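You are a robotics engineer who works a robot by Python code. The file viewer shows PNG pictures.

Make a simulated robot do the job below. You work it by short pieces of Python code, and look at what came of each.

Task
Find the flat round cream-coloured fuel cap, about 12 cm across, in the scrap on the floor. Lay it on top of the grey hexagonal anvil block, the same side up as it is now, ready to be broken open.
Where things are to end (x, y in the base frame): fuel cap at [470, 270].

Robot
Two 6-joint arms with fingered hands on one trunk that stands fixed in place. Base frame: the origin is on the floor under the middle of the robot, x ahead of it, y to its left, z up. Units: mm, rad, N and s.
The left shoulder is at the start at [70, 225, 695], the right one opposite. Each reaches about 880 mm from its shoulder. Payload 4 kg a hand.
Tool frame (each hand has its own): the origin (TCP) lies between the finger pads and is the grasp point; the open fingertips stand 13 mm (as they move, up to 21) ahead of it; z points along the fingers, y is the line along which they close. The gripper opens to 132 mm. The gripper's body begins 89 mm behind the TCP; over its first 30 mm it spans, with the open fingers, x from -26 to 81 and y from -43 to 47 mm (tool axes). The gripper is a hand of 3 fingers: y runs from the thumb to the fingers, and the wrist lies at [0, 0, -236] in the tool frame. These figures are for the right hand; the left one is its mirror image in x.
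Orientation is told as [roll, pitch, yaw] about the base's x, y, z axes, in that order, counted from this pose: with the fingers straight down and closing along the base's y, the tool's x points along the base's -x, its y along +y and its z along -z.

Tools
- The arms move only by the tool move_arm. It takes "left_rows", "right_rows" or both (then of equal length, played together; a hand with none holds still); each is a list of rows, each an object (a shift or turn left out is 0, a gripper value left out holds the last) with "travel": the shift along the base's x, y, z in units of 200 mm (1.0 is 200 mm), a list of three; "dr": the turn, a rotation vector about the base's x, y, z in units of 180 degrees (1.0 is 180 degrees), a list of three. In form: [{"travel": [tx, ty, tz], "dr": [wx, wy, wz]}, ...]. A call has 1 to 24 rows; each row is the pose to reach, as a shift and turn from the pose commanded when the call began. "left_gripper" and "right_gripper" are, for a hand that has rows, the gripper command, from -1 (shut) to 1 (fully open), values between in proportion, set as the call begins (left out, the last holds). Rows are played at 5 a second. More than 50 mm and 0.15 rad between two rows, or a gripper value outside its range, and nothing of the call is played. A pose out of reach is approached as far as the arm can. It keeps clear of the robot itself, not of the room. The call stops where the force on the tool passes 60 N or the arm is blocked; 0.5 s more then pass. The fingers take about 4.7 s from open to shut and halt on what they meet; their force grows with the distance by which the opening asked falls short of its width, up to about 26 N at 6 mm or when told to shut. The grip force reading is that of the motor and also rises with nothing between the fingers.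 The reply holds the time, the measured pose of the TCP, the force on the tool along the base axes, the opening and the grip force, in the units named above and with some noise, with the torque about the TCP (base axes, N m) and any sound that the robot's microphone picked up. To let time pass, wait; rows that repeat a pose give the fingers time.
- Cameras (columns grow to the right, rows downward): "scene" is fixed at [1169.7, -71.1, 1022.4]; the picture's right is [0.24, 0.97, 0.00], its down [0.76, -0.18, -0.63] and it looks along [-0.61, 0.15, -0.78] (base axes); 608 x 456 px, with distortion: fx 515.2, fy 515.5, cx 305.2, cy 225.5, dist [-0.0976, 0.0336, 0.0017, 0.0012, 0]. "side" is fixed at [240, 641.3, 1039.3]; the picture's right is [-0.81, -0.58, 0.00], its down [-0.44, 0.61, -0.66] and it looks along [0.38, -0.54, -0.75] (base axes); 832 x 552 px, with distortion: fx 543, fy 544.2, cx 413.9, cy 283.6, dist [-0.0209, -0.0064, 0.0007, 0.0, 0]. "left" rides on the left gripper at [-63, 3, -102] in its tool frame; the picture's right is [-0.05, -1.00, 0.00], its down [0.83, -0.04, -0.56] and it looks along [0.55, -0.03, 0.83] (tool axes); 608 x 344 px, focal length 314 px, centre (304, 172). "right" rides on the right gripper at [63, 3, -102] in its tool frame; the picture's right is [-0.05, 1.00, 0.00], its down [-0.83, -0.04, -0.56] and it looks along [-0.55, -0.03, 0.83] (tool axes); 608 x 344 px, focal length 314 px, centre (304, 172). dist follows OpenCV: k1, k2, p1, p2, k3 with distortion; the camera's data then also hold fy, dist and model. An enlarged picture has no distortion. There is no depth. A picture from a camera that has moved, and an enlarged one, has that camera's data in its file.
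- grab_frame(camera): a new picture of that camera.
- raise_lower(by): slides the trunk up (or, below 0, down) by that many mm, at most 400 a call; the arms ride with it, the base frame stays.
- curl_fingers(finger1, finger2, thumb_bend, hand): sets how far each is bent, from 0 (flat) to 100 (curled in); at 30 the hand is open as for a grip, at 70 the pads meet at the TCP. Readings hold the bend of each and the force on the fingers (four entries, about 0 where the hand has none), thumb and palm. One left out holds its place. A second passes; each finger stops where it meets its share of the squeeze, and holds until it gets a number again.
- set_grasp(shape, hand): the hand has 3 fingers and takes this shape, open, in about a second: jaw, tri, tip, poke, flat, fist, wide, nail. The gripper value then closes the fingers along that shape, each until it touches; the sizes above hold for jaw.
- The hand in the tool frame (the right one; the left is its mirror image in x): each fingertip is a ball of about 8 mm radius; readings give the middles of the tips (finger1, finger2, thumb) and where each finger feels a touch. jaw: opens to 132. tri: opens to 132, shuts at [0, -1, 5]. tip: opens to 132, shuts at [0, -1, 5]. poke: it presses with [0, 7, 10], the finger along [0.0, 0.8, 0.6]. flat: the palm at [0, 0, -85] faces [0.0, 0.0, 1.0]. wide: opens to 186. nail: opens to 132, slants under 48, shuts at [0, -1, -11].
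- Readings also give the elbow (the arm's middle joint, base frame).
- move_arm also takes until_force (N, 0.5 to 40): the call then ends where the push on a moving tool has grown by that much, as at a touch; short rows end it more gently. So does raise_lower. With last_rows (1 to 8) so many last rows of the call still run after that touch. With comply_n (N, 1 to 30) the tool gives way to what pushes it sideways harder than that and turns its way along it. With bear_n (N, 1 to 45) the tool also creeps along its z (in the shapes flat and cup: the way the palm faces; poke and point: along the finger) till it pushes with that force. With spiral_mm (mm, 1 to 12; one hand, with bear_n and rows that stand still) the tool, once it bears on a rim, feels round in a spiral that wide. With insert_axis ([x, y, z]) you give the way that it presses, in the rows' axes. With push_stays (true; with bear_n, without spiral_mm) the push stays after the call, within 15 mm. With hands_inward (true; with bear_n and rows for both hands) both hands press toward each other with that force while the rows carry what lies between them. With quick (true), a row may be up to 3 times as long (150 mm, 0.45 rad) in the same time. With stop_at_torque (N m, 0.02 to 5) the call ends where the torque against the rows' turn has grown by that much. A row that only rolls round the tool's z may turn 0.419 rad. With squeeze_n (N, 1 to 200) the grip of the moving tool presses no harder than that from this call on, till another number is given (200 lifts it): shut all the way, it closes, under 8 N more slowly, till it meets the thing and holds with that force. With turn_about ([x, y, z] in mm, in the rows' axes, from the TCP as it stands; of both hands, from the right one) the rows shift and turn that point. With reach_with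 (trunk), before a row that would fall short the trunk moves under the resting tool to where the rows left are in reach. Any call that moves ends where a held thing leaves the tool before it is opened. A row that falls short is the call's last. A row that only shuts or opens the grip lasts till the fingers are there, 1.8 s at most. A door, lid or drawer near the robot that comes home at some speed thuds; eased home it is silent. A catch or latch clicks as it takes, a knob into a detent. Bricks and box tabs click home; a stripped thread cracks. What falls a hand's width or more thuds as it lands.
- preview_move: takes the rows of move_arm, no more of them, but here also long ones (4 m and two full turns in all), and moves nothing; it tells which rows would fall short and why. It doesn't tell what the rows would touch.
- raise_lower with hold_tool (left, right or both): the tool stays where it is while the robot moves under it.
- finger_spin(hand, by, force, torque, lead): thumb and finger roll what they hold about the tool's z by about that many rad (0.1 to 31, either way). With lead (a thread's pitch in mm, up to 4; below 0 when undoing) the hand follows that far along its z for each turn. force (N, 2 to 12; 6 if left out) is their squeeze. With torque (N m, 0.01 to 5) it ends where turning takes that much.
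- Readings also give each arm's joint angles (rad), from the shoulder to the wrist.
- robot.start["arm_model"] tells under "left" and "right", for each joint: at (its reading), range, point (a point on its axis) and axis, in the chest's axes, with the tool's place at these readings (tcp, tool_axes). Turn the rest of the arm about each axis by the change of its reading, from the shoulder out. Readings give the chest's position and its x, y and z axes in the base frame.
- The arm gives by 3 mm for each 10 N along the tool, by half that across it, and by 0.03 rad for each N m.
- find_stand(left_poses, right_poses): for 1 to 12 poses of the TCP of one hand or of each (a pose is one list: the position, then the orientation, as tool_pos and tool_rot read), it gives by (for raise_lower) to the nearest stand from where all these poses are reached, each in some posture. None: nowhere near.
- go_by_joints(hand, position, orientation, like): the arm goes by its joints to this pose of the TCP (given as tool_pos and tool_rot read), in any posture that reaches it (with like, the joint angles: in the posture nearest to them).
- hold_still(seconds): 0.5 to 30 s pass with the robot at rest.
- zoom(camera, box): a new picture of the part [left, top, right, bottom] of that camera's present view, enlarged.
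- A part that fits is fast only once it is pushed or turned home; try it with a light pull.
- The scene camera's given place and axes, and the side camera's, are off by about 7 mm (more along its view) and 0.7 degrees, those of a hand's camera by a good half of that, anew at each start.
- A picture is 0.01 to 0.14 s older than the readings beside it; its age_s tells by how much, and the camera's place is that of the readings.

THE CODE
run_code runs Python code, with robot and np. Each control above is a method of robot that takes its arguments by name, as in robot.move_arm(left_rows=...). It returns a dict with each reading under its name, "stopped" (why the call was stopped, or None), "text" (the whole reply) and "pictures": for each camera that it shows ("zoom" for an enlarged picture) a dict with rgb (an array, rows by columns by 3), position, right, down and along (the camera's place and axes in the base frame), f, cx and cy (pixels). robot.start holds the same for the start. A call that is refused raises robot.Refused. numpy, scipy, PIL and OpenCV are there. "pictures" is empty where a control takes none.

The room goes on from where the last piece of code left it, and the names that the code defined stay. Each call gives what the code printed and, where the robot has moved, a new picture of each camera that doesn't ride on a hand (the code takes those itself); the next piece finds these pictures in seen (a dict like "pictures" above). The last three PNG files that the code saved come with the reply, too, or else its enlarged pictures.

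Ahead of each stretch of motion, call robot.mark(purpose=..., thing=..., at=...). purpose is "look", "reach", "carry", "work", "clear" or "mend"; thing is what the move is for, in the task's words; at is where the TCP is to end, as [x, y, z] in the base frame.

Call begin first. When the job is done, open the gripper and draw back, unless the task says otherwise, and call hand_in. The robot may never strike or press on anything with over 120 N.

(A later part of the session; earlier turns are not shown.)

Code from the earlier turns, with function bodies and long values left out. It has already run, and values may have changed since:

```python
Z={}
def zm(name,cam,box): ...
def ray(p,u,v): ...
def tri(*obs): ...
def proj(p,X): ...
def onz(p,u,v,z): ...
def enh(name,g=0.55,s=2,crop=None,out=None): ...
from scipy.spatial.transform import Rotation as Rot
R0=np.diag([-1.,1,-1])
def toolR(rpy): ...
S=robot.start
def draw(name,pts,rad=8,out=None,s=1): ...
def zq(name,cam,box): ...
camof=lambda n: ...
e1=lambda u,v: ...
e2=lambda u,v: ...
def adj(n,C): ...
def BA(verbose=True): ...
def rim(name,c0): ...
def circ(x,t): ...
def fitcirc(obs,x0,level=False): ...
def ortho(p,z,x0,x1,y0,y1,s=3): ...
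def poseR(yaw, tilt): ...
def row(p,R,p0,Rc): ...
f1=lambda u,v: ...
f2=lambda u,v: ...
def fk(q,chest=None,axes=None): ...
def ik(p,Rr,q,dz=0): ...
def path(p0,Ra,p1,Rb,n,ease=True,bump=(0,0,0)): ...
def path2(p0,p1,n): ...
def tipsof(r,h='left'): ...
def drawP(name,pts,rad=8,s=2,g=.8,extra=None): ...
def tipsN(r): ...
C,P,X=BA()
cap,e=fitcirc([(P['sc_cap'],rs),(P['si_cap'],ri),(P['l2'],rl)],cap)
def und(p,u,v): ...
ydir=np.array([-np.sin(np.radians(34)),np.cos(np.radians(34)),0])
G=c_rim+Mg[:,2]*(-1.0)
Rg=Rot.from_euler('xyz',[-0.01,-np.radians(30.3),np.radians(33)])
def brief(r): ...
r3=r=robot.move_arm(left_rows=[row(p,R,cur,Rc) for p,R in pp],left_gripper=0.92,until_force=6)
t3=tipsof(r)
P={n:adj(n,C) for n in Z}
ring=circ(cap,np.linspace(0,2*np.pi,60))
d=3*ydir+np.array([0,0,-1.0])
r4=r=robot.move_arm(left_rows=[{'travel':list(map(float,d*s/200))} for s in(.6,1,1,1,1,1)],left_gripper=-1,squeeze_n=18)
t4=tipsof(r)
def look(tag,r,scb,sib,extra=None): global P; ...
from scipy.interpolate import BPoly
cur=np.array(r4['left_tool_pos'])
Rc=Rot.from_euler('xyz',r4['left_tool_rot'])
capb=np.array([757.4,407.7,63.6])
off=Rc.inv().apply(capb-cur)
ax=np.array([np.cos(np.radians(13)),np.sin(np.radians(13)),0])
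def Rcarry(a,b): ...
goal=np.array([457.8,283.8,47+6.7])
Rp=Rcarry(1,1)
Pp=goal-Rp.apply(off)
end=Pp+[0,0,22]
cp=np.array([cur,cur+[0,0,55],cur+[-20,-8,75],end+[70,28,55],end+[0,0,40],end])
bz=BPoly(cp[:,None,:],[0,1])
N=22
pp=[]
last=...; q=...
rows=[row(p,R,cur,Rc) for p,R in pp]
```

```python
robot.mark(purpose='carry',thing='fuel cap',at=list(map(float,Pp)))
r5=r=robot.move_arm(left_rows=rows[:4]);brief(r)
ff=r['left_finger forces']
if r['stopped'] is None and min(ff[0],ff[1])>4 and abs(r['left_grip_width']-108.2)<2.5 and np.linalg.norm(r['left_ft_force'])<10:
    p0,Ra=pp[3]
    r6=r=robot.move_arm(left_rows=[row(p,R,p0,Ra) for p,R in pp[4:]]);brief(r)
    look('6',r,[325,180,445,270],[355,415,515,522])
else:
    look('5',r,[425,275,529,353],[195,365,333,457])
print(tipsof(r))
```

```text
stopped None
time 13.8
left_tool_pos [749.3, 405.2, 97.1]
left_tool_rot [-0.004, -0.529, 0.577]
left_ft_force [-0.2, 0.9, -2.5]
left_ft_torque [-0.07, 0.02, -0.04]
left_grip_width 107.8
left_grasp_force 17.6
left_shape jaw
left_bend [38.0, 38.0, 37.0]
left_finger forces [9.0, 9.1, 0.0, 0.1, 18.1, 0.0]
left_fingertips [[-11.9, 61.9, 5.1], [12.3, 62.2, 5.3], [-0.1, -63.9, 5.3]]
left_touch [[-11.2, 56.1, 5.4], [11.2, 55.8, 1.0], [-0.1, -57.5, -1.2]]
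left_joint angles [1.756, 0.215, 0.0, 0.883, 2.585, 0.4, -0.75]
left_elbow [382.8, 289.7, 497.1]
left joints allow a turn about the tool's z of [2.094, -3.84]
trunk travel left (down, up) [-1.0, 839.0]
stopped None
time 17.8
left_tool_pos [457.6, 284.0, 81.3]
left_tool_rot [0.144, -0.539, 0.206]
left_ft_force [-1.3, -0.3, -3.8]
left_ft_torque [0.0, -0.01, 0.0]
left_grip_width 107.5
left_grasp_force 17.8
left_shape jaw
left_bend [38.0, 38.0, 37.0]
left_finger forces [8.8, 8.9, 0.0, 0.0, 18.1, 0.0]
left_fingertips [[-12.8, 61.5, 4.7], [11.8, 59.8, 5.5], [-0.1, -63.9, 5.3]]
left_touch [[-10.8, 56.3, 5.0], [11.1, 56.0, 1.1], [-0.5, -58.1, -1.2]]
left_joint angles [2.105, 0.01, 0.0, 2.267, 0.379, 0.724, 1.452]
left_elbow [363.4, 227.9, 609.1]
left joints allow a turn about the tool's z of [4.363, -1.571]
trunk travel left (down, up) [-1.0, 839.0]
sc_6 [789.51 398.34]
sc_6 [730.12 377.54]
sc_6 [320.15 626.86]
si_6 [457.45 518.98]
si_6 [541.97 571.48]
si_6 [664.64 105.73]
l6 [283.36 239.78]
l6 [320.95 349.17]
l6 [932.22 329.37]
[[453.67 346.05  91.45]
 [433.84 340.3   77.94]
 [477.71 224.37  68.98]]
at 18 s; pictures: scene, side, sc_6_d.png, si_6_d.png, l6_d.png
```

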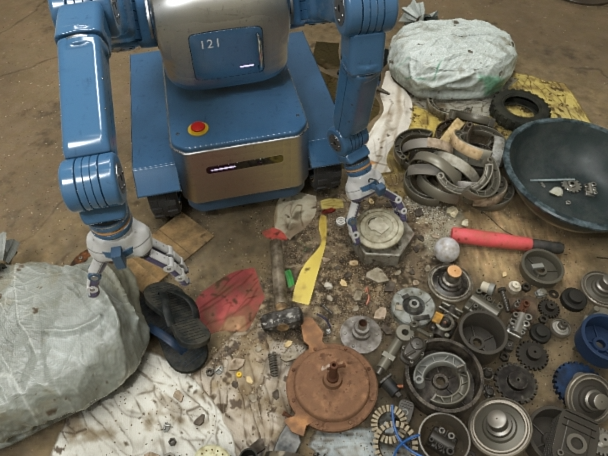

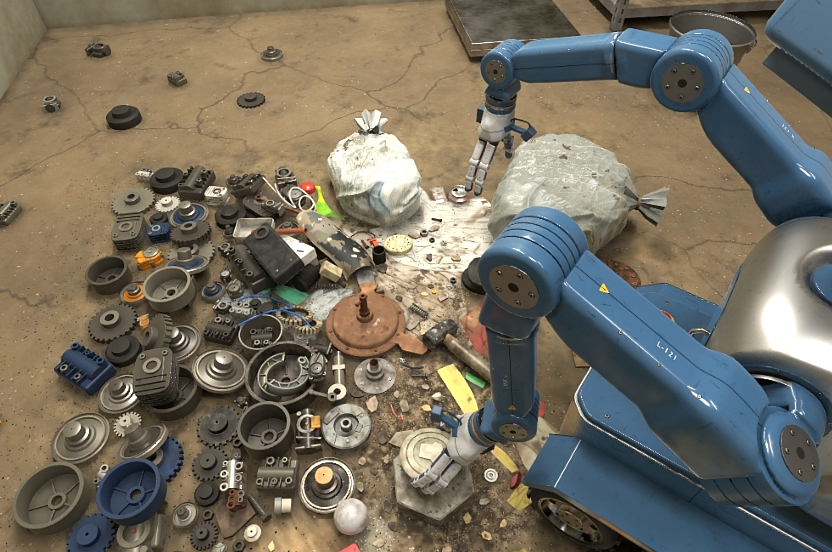

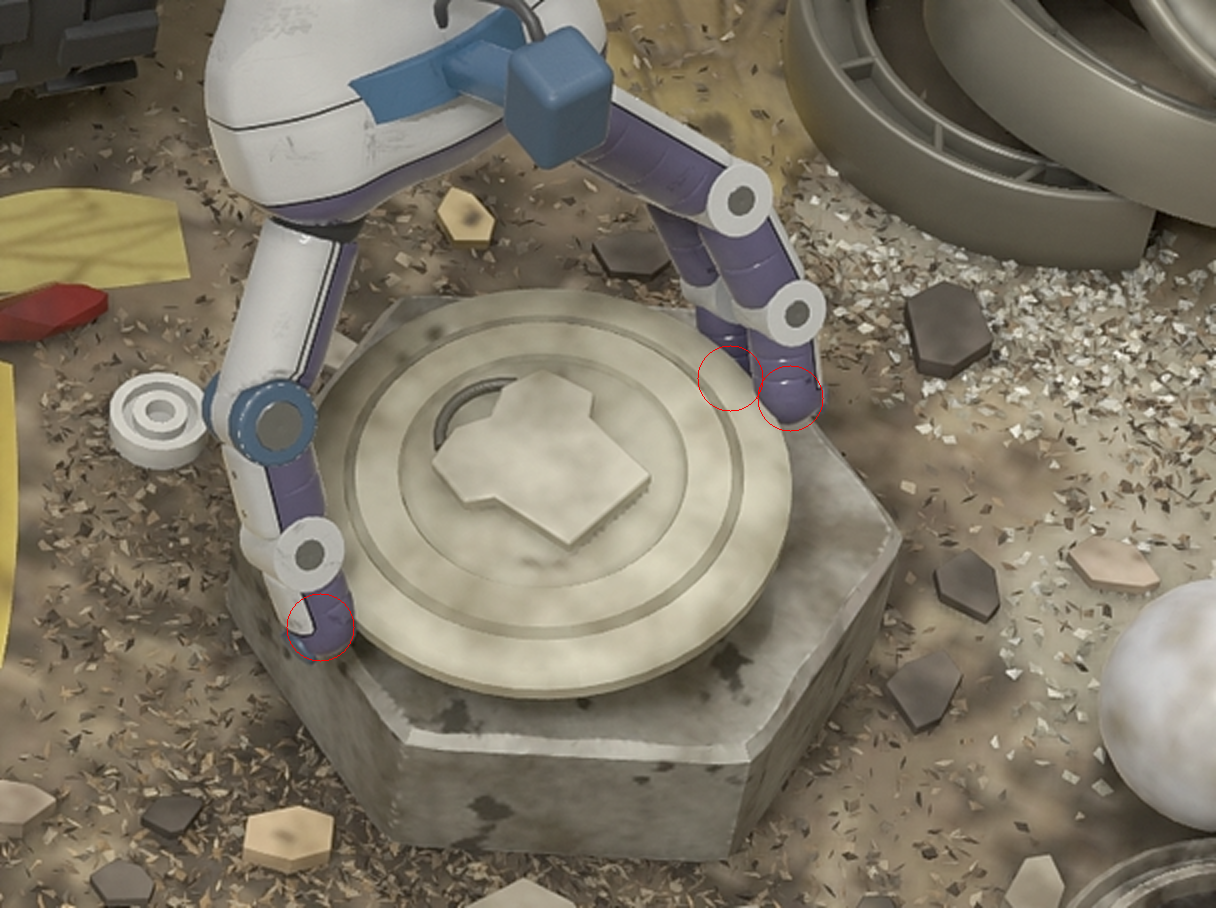

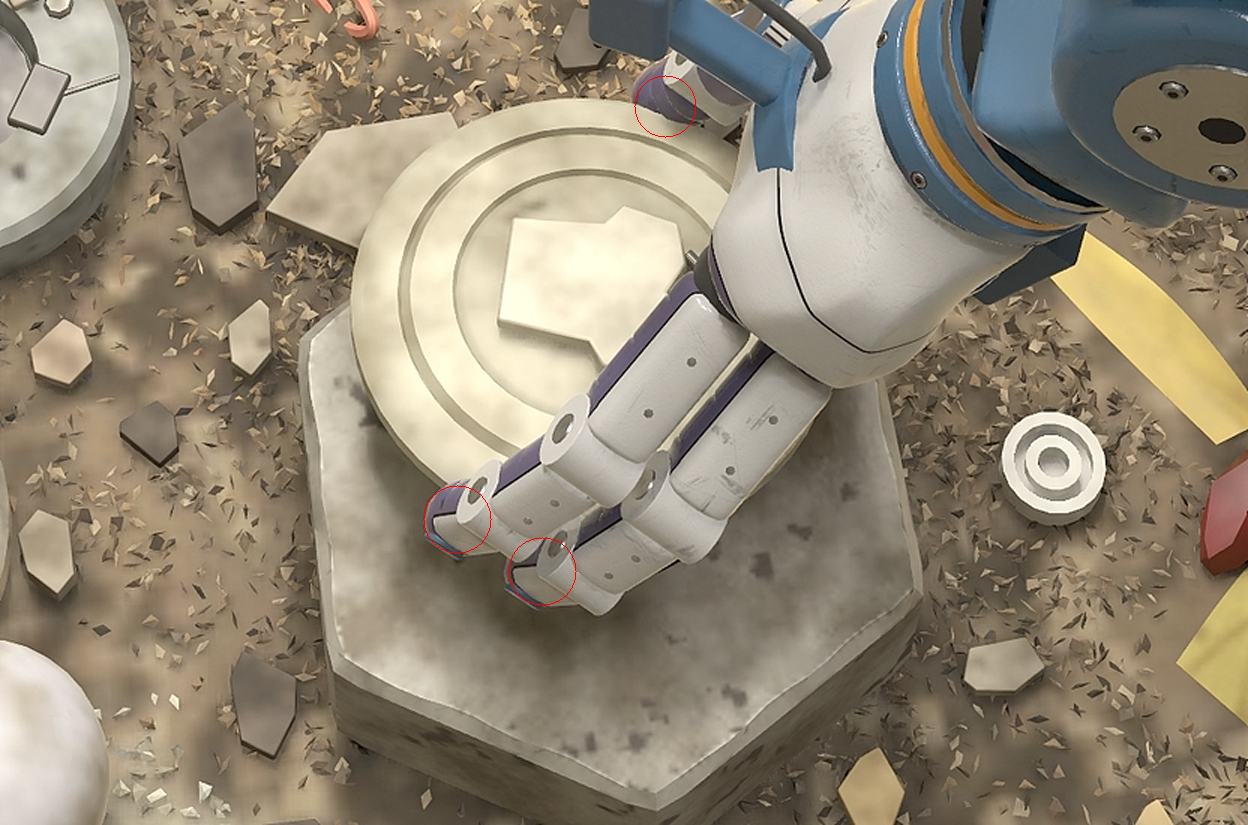

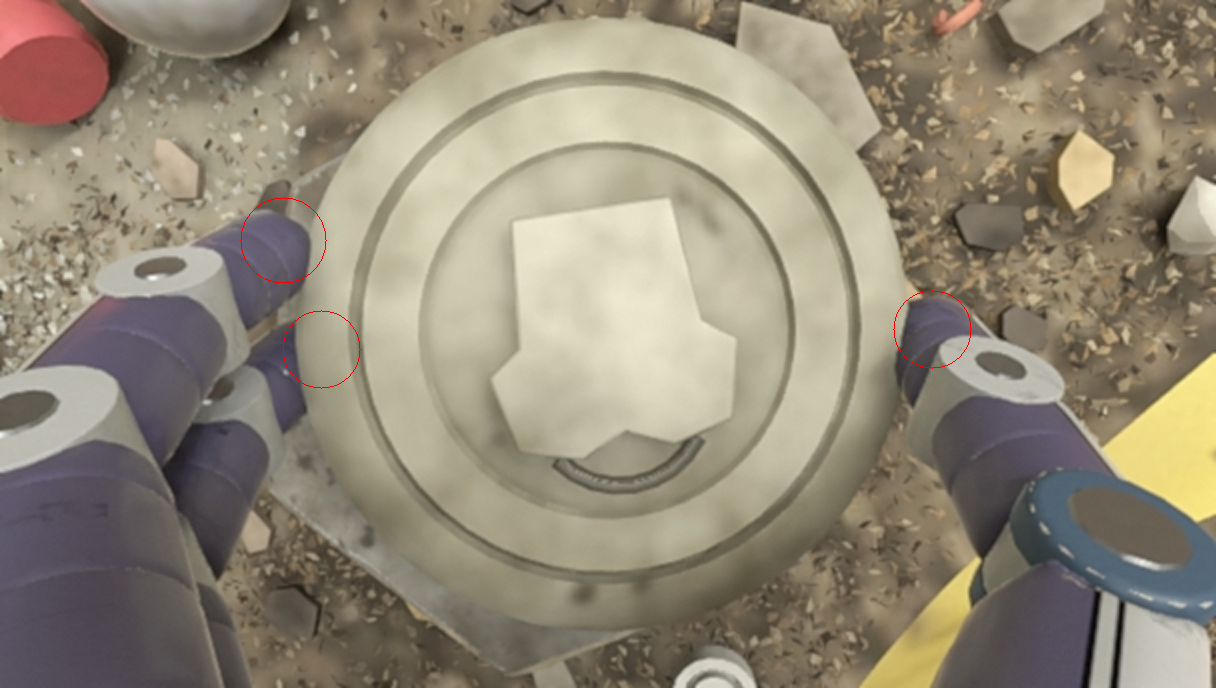

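```python
rs6=[f1(*q) for q in [(400,327),(470,298),(550,289),(640,305),(720,350),(785,445),(790,510),(765,585),(700,652),(620,684),(540,690),(450,675),(385,637)]]
ri6=[f2(*q) for q in [(352,290),(375,210),(430,142),(500,107),(580,98),(700,125),(362,365),(400,440)]]
c6,e=fitcirc([(P['sc_6'],rs6),(P['si_6'],ri6)],[458,284,83,58,0,-.1]);print(c6,e)
n6=np.array([c6[4],c6[5],1]);n6/=np.linalg.norm(n6);b6=c6[:3]-8*n6;print('underside centre',b6)
dxy=np.clip(goal[:2]+[-0.3,0.5]-b6[:2],-3,3);print(dxy)
robot.mark(purpose='carry',thing='fuel cap',at=list(map(float,Pp)))
zs=[4,9,13,16,18.5,20.5,22,23.5,25,26.5,28]
r7=r=robot.move_arm(left_rows=[{'travel':[float(dxy[0]*min(1,z/13)/200),float(dxy[1]*min(1,z/13)/200),-z/200]} for z in zs],until_force=2.5)
brief(r);print(tipsof(r))
look('7',r,[325,180,445,270],[355,415,515,522])
```

```text
[460.77 283.65  84.94  56.93   0.07  -0.12] 0.40794353235371933
underside centre [460.2  284.57  77.01]
[-2.7  -0.27]
stopped stopped in row 5 (left hand): the force on the tool changed by as much as was asked; the commanded pose now lies on the row's line, as far along as the tool got
time 19.3
left_tool_pos [454.6, 284.8, 68.1]
left_tool_rot [0.142, -0.536, 0.198]
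left_ft_force [-0.5, 0.1, -3.3]
left_ft_torque [0.02, -0.03, 0.0]
left_grip_width 107.4
left_grasp_force 17.8
left_shape jaw
left_bend [38.0, 38.0, 37.0]
left_finger forces [8.8, 8.5, 0.0, 0.1, 17.7, 0.0]
left_fingertips [[-12.8, 61.5, 4.7], [12.0, 60.1, 5.8], [-0.1, -63.9, 5.3]]
left_touch [[-10.3, 55.4, 4.2], [10.8, 56.4, 1.4], [0.1, -57.7, -0.2]]
left_joint angles [2.059, 0.017, 0.0, 2.25, 0.36, 0.749, 1.459]
left_elbow [370.6, 229.8, 590.7]
left joints allow a turn about the tool's z of [4.363, -1.571]
trunk travel left (down, up) [-2.0, 838.0]
[[451.25 346.9   78.12]
 [431.24 341.63  64.35]
 [474.14 224.97  55.87]]
sc_7 [781.06 426.14]
sc_7 [723.79 404.8 ]
sc_7 [313.74 648.64]
si_7 [463.79 550.09]
si_7 [547.  604.5]
si_7 [673.14 138.89]
l7 [276.97 235.03]
l7 [313.57 342.74]
l7 [913.21 324.61]
at 19 s; pictures: scene, side, sc_7_d.png, si_7_d.png, l7_d.png
```

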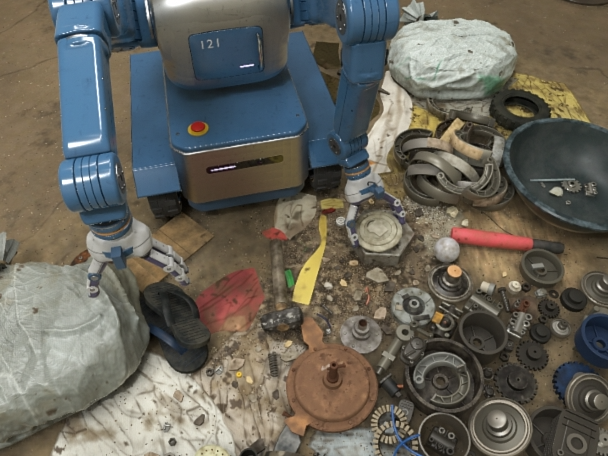

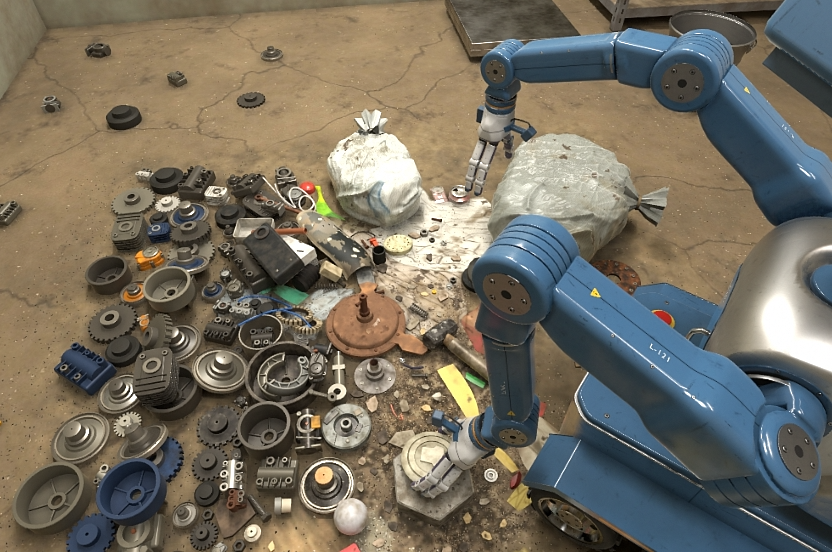

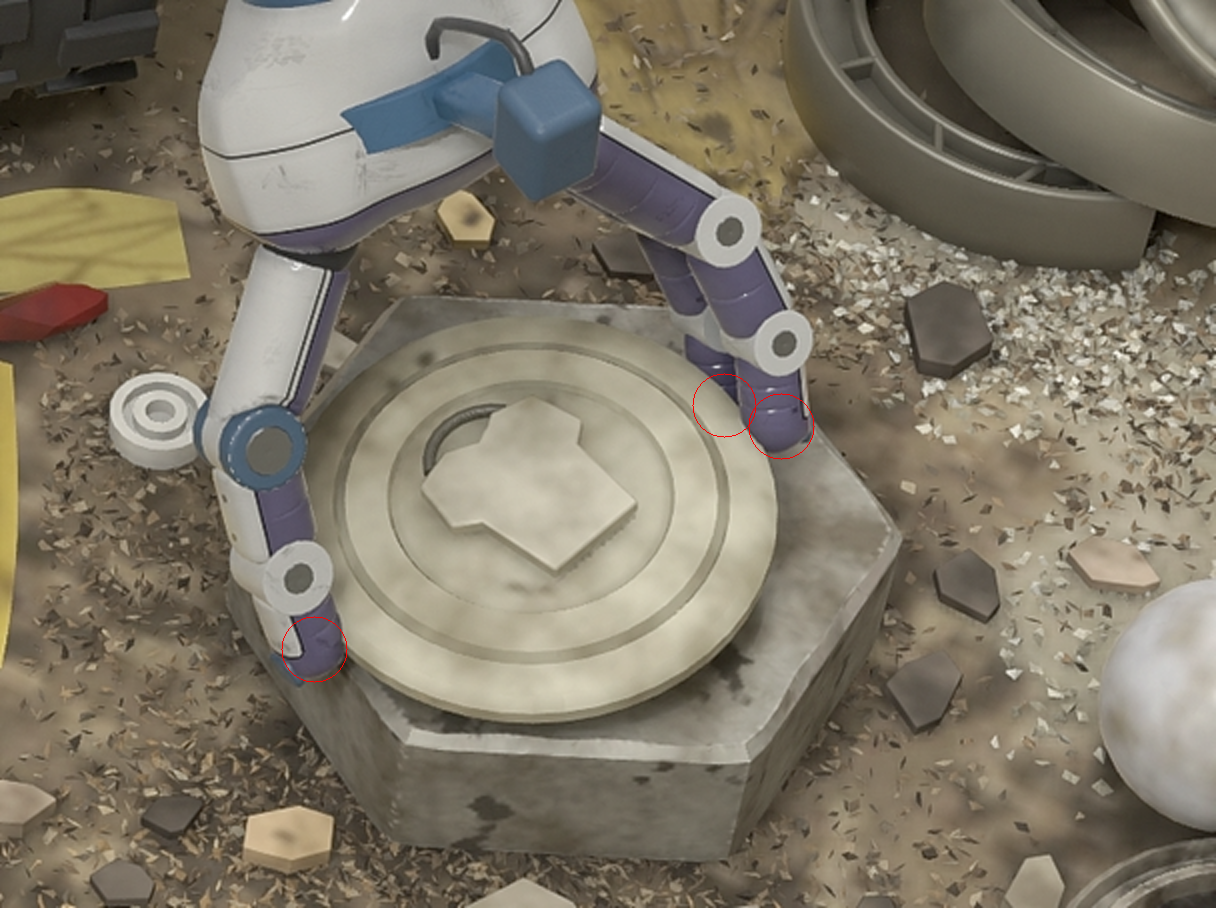

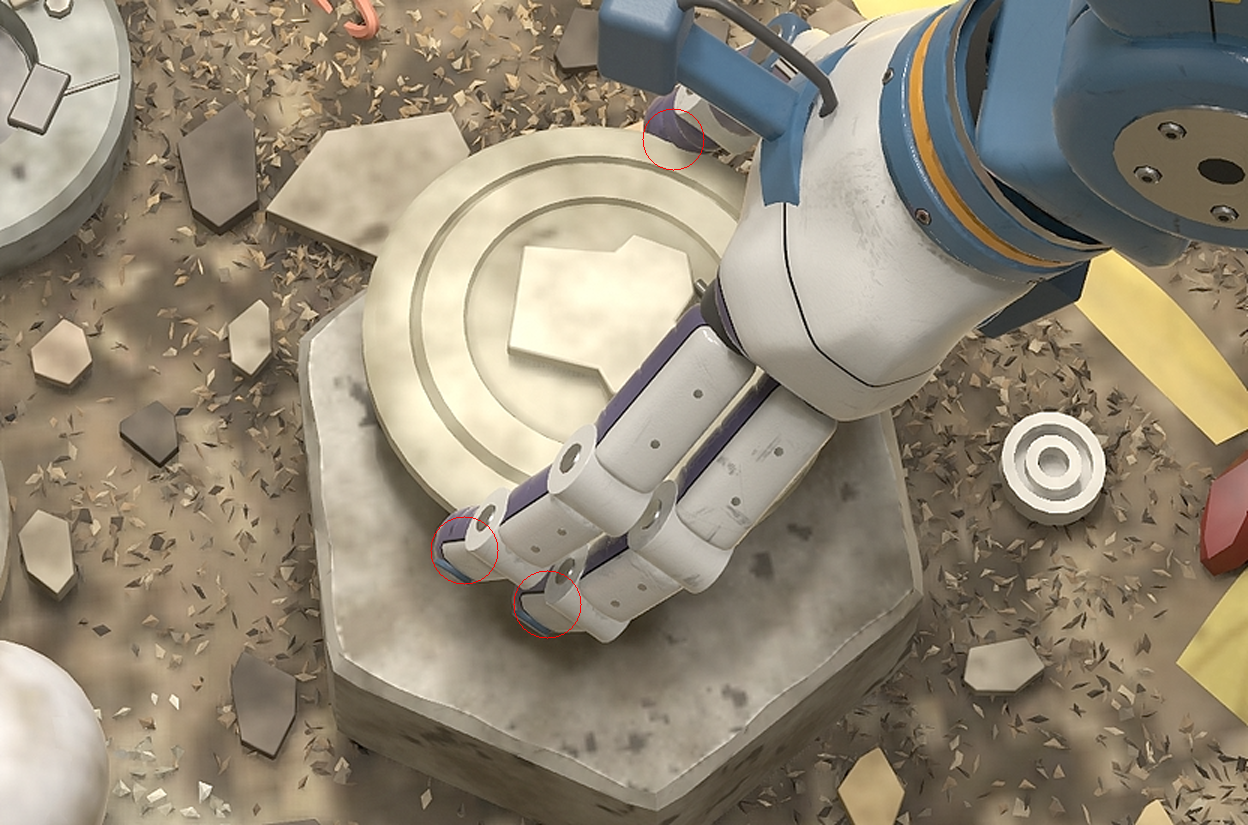

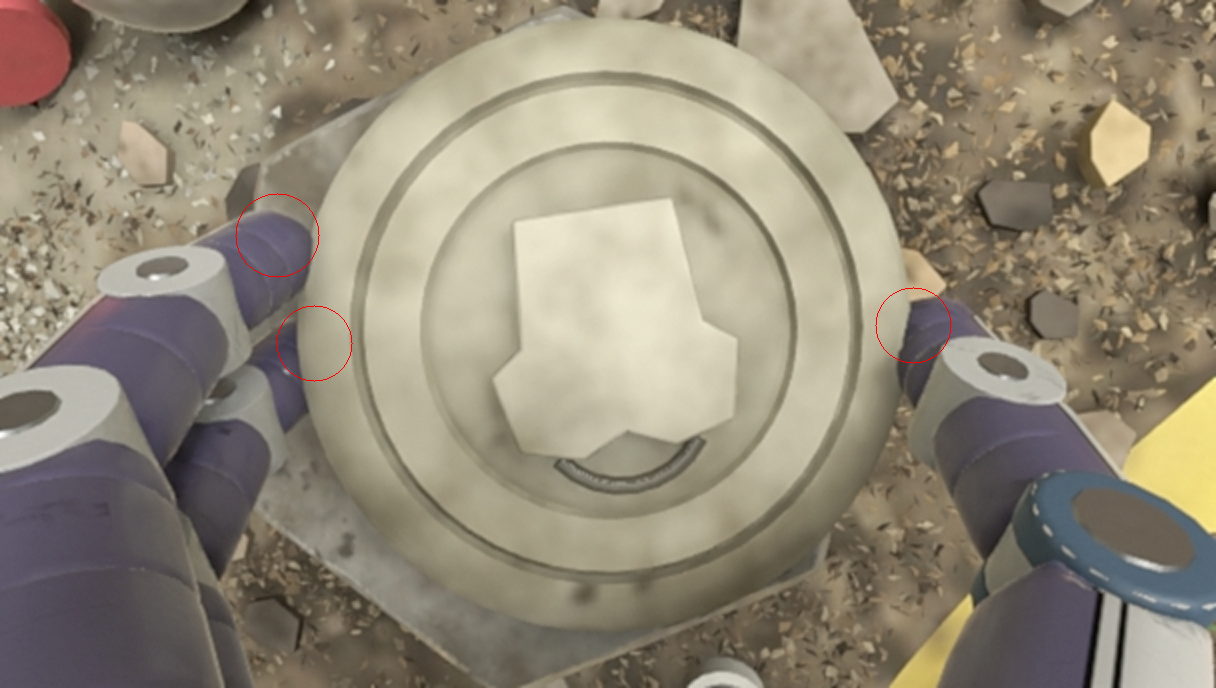

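```python
robot.mark(purpose='carry',thing='fuel cap',at=[455,284.5,65.5])
r8=r=robot.move_arm(left_rows=[{'travel':[0,0,-z/200]} for z in(1.3,2.5)])
brief(r);print(tipsof(r));print(r['text'][-300:])
look('8',r,[325,180,445,270],[355,415,515,522])
```

```text
stopped None
time 19.9
left_tool_pos [454.8, 284.6, 68.2]
left_tool_rot [0.142, -0.54, 0.198]
left_ft_force [-0.4, 0.0, 4.0]
left_ft_torque [-0.15, -0.05, -0.01]
left_grip_width 107.4
left_grasp_force 17.9
left_shape jaw
left_bend [38.0, 38.0, 37.0]
left_finger forces [8.9, 8.5, 0.0, 0.1, 16.6, 0.0]
left_fingertips [[-12.8, 61.5, 4.7], [12.0, 60.1, 5.8], [-0.4, -64.7, 2.9]]
left_touch [[-11.1, 56.4, 4.8], [10.2, 55.7, 1.2], [1.3, -58.1, -1.0]]
left_joint angles [2.054, 0.019, 0.0, 2.246, 0.354, 0.754, 1.463]
left_elbow [368.8, 231.0, 590.7]
left joints allow a turn about the tool's z of [4.363, -1.571]
trunk travel left (down, up) [-2.0, 838.0]
[[451.42 346.69  78.26]
 [431.45 341.43  64.4 ]
 [473.72 223.49  58.09]]
.0, 0.0, 1.018, 0.002, -1.218, -1.571]
right_elbow: [338.9, -222.3, 649.2]
left joints allow a turn about the tool's z of: [4.363, -1.571]
trunk travel left (down, up): [-2.0, 838.0]
chest position: [8.9, 0.6, 469.0]
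chest axes: [[0.9998, 0.0, -0.0188], [0.0, 1.0, 0.0002], [0.0188, -0.0002, 0.9998]]
sc_8 [780.55 426.42]
sc_8 [723.36 405.45]
sc_8 [307.98 642.68]
si_8 [463.75 548.73]
si_8 [546.74 603.17]
si_8 [678.13 131.39]
l8 [276.59 238.1 ]
l8 [313.46 346.22]
l8 [926.41 333.05]
at 20 s; pictures: scene, side, sc_8_d.png, si_8_d.png, l8_d.png
```

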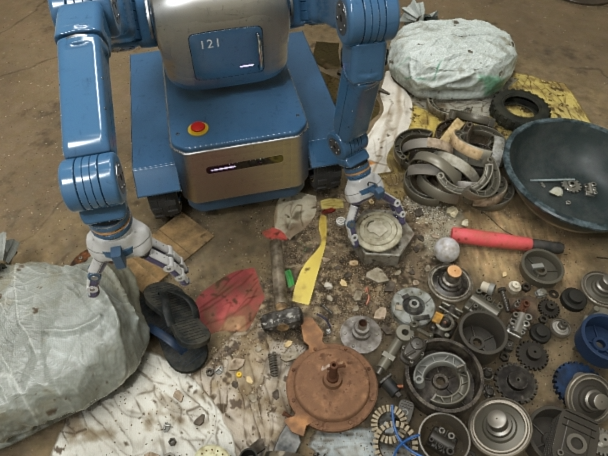

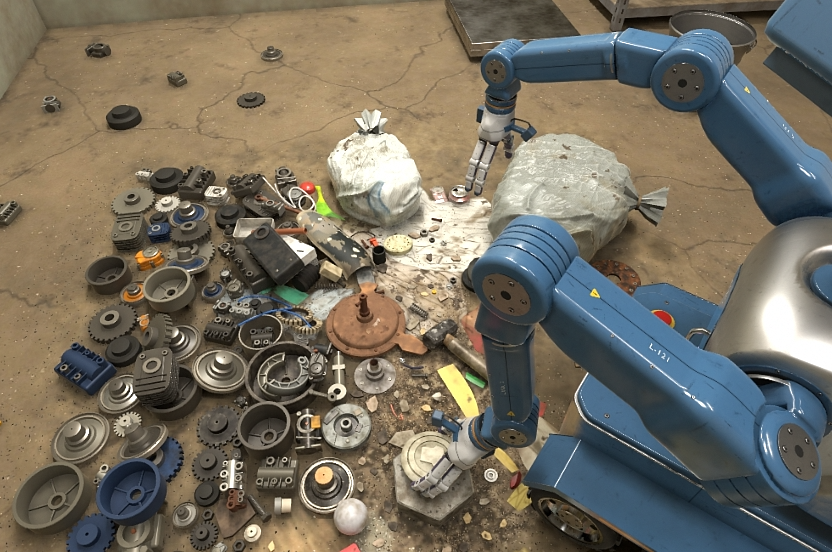

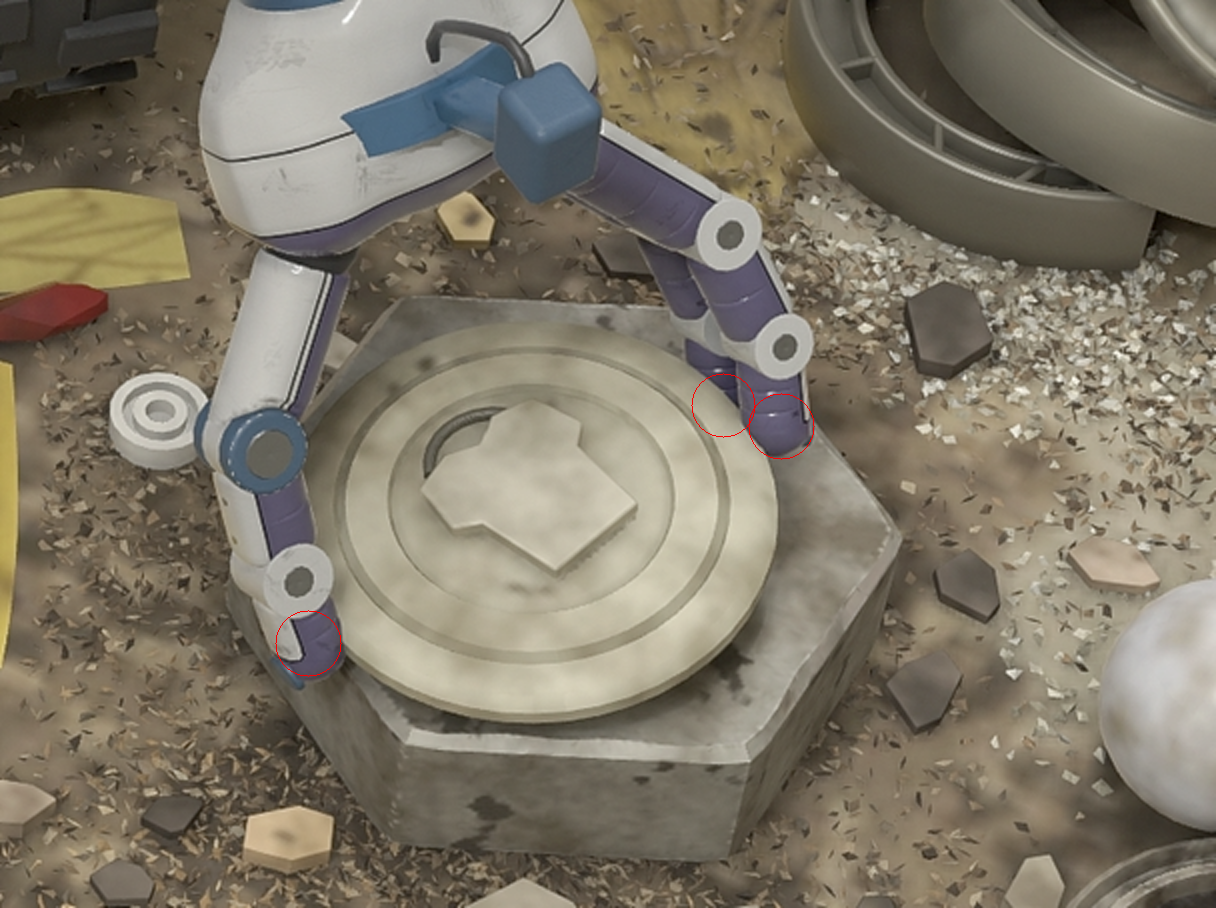

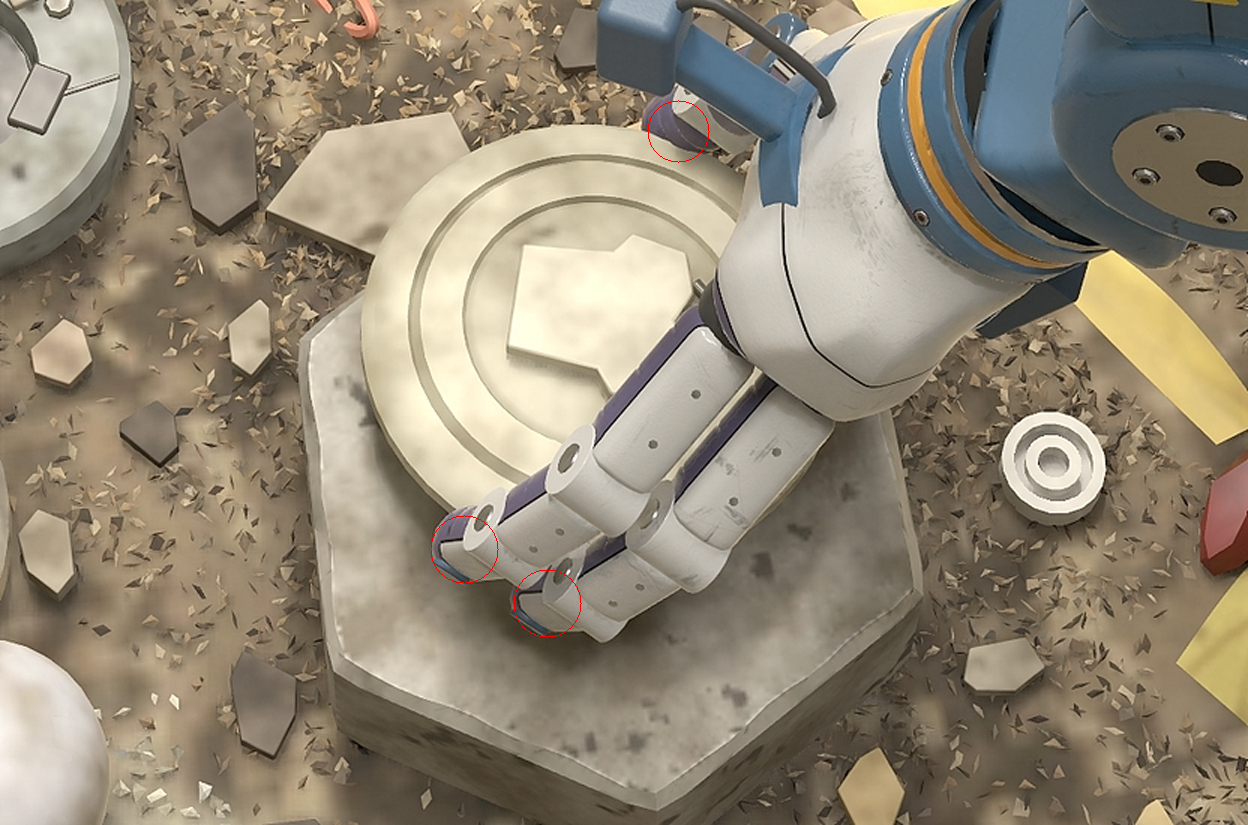

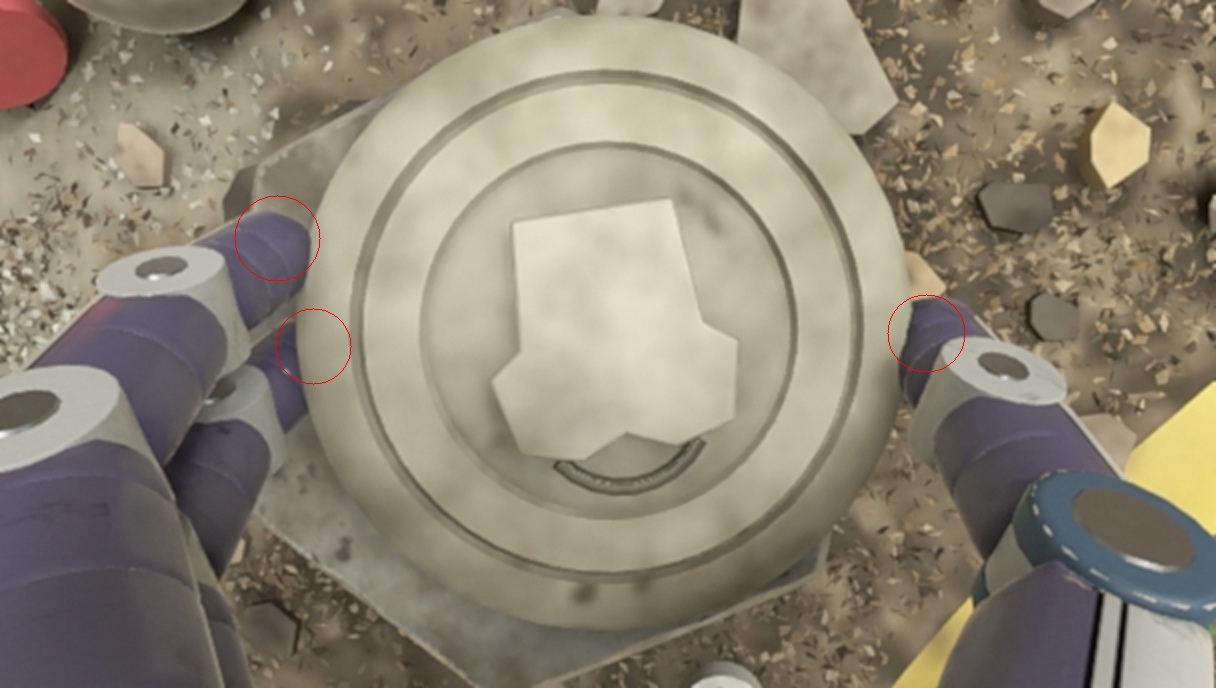

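```python
g=robot.grab_frame(camera='left');print([k for k in g])
if 'left_ft_force' in g:
    L=[robot.grab_frame(camera='left') for _ in range(25)]
    for k in('left_ft_force','left_ft_torque','left_tool_pos','left_tool_rot','time'):
        a=np.array([x[k] for x in L]);print(k,np.round(a.mean(0),4).tolist(),np.round(a.std(0),4).tolist())
P={n:adj(n,C) for n in Z}
# cap pose from its marks
new={'flap1':[('sc_8',f1(636,504)),('si_8',f2(507,348))],'flap2':[('sc_8',f1(557,569)),('si_8',f2(523,245))]}
for k,v in new.items(): print(k,tri(*[(P[n],*uv) for n,uv in v]))
rs8=[f1(*q) for q in [(385,358),(460,329),(540,321),(630,336),(705,378),(768,460),(778,520),(755,605),(690,677),(610,711),(530,718),(440,702),(372,664)]]
ri8=[f2(*q) for q in [(361,320),(380,245),(435,172),(505,136),(590,125),(720,156),(372,392),(410,466)]]
c8,e=fitcirc([(P['sc_8'],rs8),(P['si_8'],ri8)],[458,284,70,58,0,-.1]);print(c8.round(3).tolist(),e)
R8=Rot.from_euler('xyz',r8['left_tool_rot'])
print('normal by hand',(R8*Rc.inv()).apply([0,0,1]).round(3).tolist(),'underside by hand',np.array(r8['left_tool_pos'])+R8.apply(off))
hs=[(229,205),(240,178),(265,163),(295,159),(330,168),(357,192),(366,220),(352,250),(325,264),(295,266),(260,256),(236,232)]
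hi=[(303,245),(315,200),(350,165),(400,152),(450,165),(487,200),(499,248),(485,297),(450,330),(400,343),(350,328),(316,293)]
hole,e=fitcirc([(P['sc_anv'],hs),(P['si_anv'],hi)],[446,297,47,34,0,0],True);print('hole',hole,e)
```

```text
['stopped', 'text', 'taken', 'pictures']
flap1 (array([469.89, 303.39,  83.06]), [0.2, 0.2])
flap2 (array([482.38, 279.63,  80.82]), [0.1, 0.1])
[458.145, 282.971, 71.173, 57.284, 0.058, -0.114] 0.4303437827324893
normal by hand [0.018, -0.129, 0.991] underside by hand [456.16 284.96  62.68]
hole [445.9  297.32  47.93  33.29   0.    -0.  ] 0.38928754813701033
at 20 s; pictures: none, as the robot has not moved
```

```python
tcp=np.array([454.7,284.7,68.1]);b=np.array([2.7,1.0,-17.7]);b0=tcp+b;b1=np.array([469,271,47.7])
rows=[]
for s,up in((0,2.5),(.25,3.5),(.6,3.5),(.9,2.8),(1,1.3),(1,0)):
    Rr=Rot.from_rotvec(-ax*np.radians(5)*s);p=b0+(b1-b0)*s-Rr.apply(b)+[0,0,up]
    rows.append({'travel':list(map(float,(p-tcp+[0,0,2.5])/200)),'dr':list(map(float,Rr.as_rotvec()/np.pi))})
print(p)
robot.mark(purpose='carry',thing='fuel cap',at=list(map(float,p)))
r9=r=robot.move_arm(left_rows=rows)
brief(r);print(tipsof(r))
look('9',r,[325,180,445,270],[355,405,515,512])
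```

```text
[465.95 271.5   65.36]
stopped None
time 21.2
left_tool_pos [465.7, 271.0, 66.3]
left_tool_rot [0.047, -0.532, 0.252]
left_ft_force [0.8, 0.0, -2.1]
left_ft_torque [0.03, -0.01, -0.02]
left_grip_width 107.4
left_grasp_force 17.8
left_shape jaw
left_bend [38.0, 38.0, 37.0]
left_finger forces [8.8, 8.6, 0.0, 0.0, 17.5, 0.1]
left_fingertips [[-12.8, 61.5, 4.7], [12.0, 60.1, 5.8], [-0.4, -64.7, 2.9]]
left_touch [[-11.1, 55.4, 4.3], [10.8, 56.1, 1.1], [-0.5, -57.8, -0.9]]
left_joint angles [2.063, 0.033, 0.0, 2.224, 0.265, 0.71, 1.553]
left_elbow [366.8, 235.1, 595.4]
left joints allow a turn about the tool's z of [4.538, -1.396]
trunk travel left (down, up) [-2.0, 838.0]
[[461.9  333.68  71.24]
 [442.11 327.2   57.65]
 [485.03 209.38  61.39]]
sc_9 [739.95 487.53]
sc_9 [678.95 466.15]
sc_9 [265.32 682.36]
si_9 [459.99 566.01]
si_9 [544.02 614.83]
si_9 [672.66 136.38]
l9 [272.44 236.45]
l9 [309.96 345.95]
l9 [929.31 333.35]
at 21 s; pictures: scene, side, sc_9_d.png, si_9_d.png, l9_d.png
```

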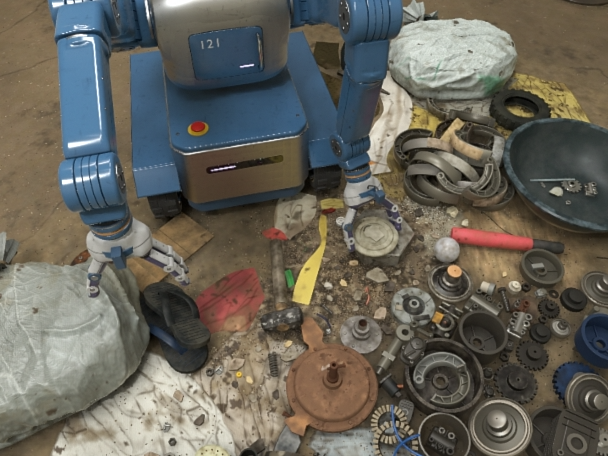

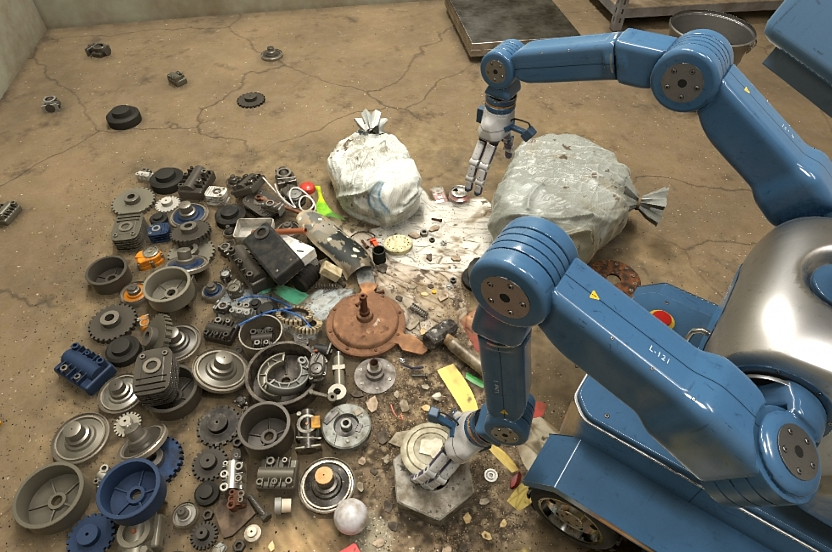

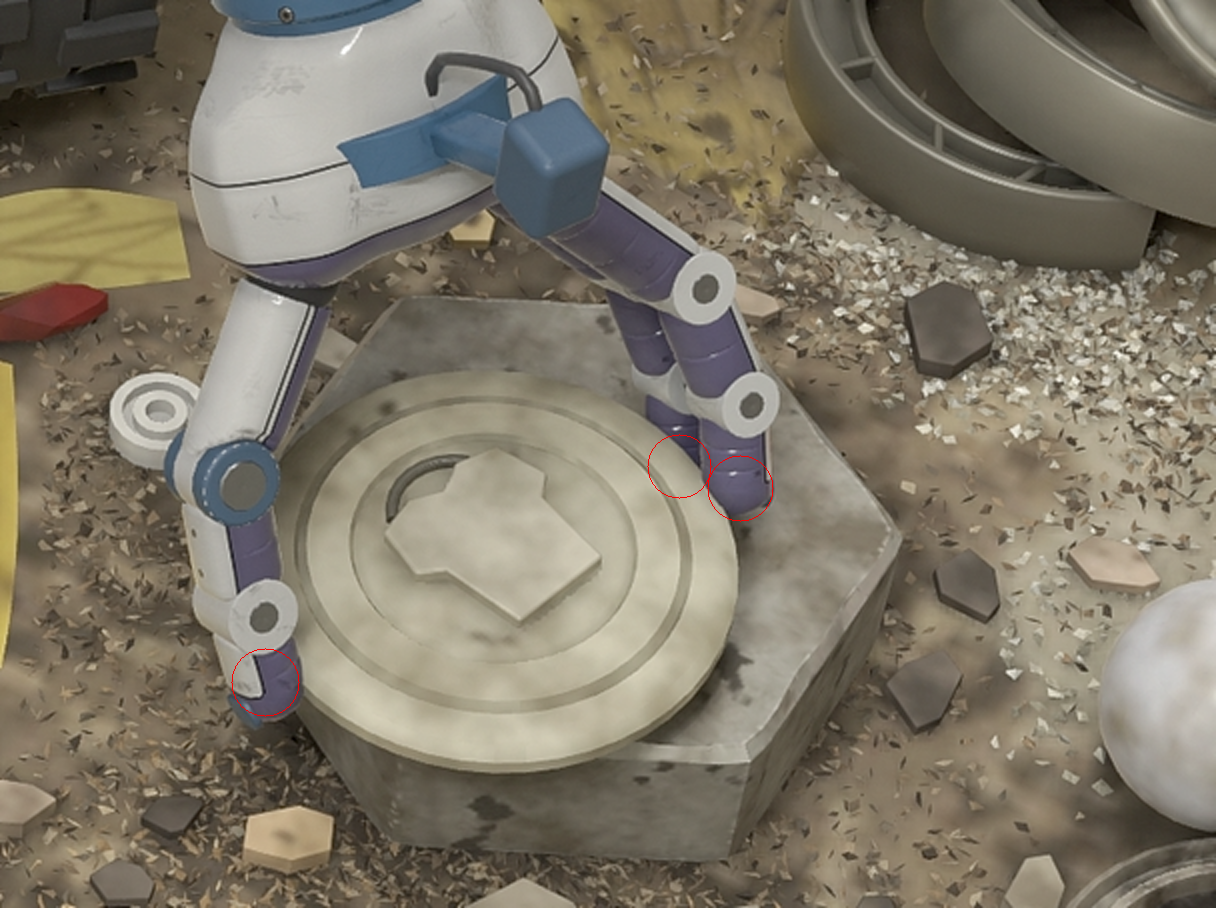

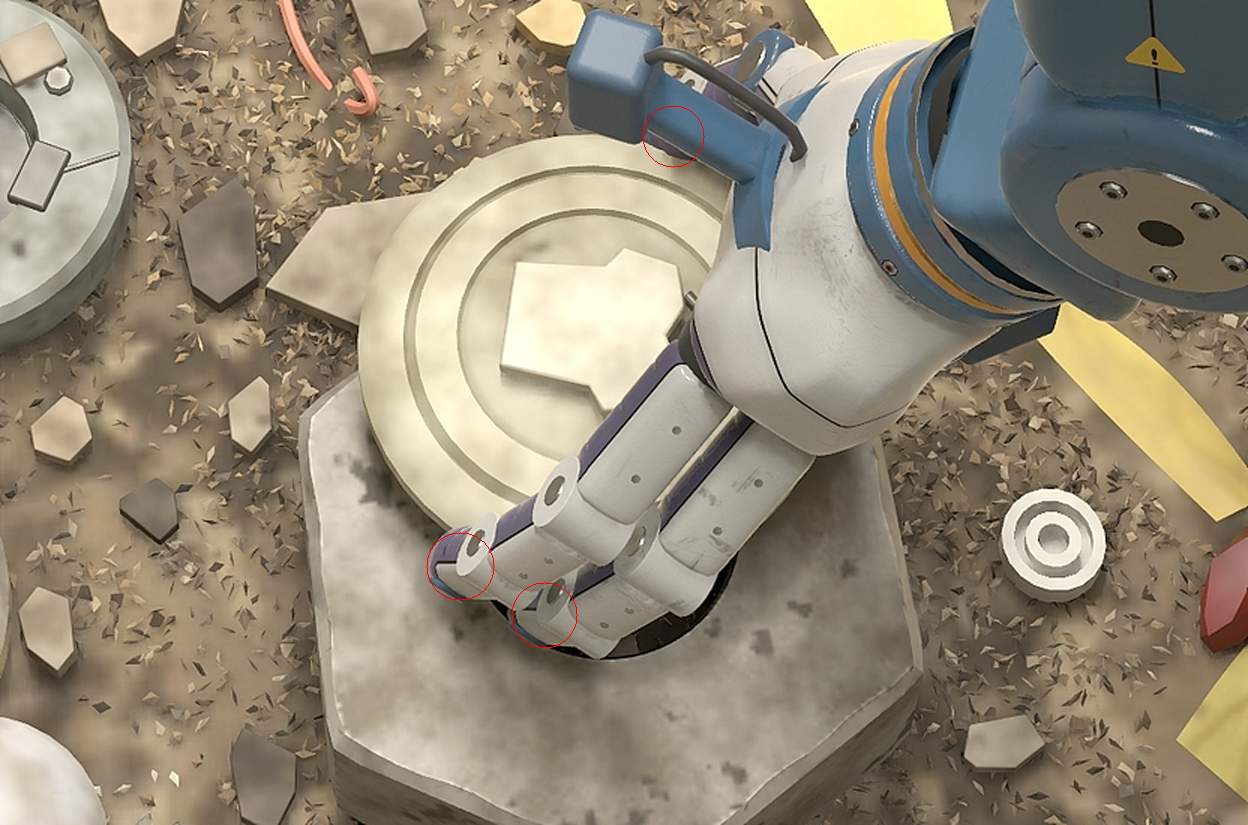

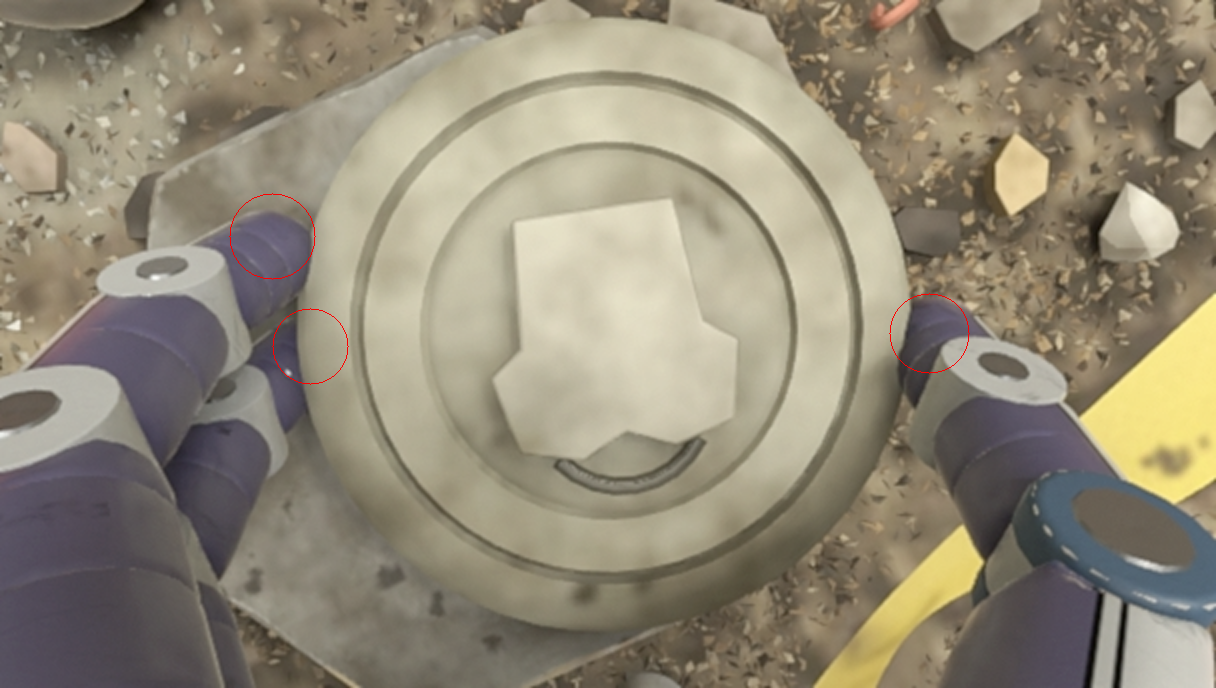

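```python
robot.mark(purpose='carry',thing='fuel cap',at=[466,271,65.3])
r=robot.move_arm(left_rows=[{'travel':[0,0,-1.1/200]}]);brief(r)
if r['left_ft_force'][2]>-1.2:
    robot.mark(purpose='clear',thing='fuel cap',at=[466,271,66.5])
    r=robot.move_arm(left_rows=[{'travel':[0,0,z/200]} for z in(0,0.3,0.8,1.3)],left_gripper=1);brief(r)
r10=r;print(tipsof(r))
look('10',r,[325,180,445,270],[355,405,515,512])
```

```text
stopped None
time 21.6
left_tool_pos [465.3, 270.6, 64.7]
left_tool_rot [0.047, -0.532, 0.252]
left_ft_force [-0.2, 0.5, 0.1]
left_ft_torque [-0.08, -0.06, 0.0]
left_grip_width 107.4
left_grasp_force 17.4
left_shape jaw
left_bend [38.0, 38.0, 37.0]
left_finger forces [8.8, 8.7, 0.0, 0.1, 17.0, 0.0]
left_fingertips [[-12.8, 61.5, 4.7], [12.0, 60.1, 5.8], [-0.4, -64.7, 2.9]]
left_touch [[-11.2, 56.3, 5.3], [11.1, 55.6, 0.8], [0.4, -58.2, -1.3]]
left_joint angles [2.061, 0.035, 0.0, 2.222, 0.265, 0.712, 1.553]
left_elbow [369.7, 238.0, 592.7]
left joints allow a turn about the tool's z of [4.538, -1.396]
trunk travel left (down, up) [-2.0, 838.0]
stopped None
time 23.2
left_tool_pos [465.2, 270.8, 64.9]
left_tool_rot [0.044, -0.532, 0.253]
left_ft_force [1.0, 0.7, -0.4]
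left_ft_torque [0.01, -0.03, 0.02]
left_grip_width 131.9
left_grasp_force 0.0
left_shape jaw
left_bend [30.0, 30.0, 30.0]
left_finger forces [0.1, 0.0, 0.0, 0.1, 0.0, 0.1]
left_fingertips [[-11.9, 74.4, 5.5], [11.9, 74.0, 5.9], [0.5, -74.9, 3.5]]
left_joint angles [2.061, 0.038, 0.0, 2.222, 0.26, 0.712, 1.553]
left_elbow [365.6, 236.3, 592.9]
left joints allow a turn about the tool's z of [4.538, -1.396]
trunk travel left (down, up) [-2.0, 838.0]
[[457.55 345.85  69.02]
 [438.   340.39  56.59]
 [486.81 199.26  58.79]]
sc_10 [780.37 470.79]
sc_10 [723.97 446.76]
sc_10 [225.17 702.83]
si_10 [444.5  622.34]
si_10 [525.89 672.34]
si_10 [688.59 107.82]
l10 [204.43 240.82]
l10 [241.7  346.01]
l10 [970.5  340.14]
at 23 s; pictures: scene, side, sc_10_d.png, si_10_d.png, l10_d.png
```

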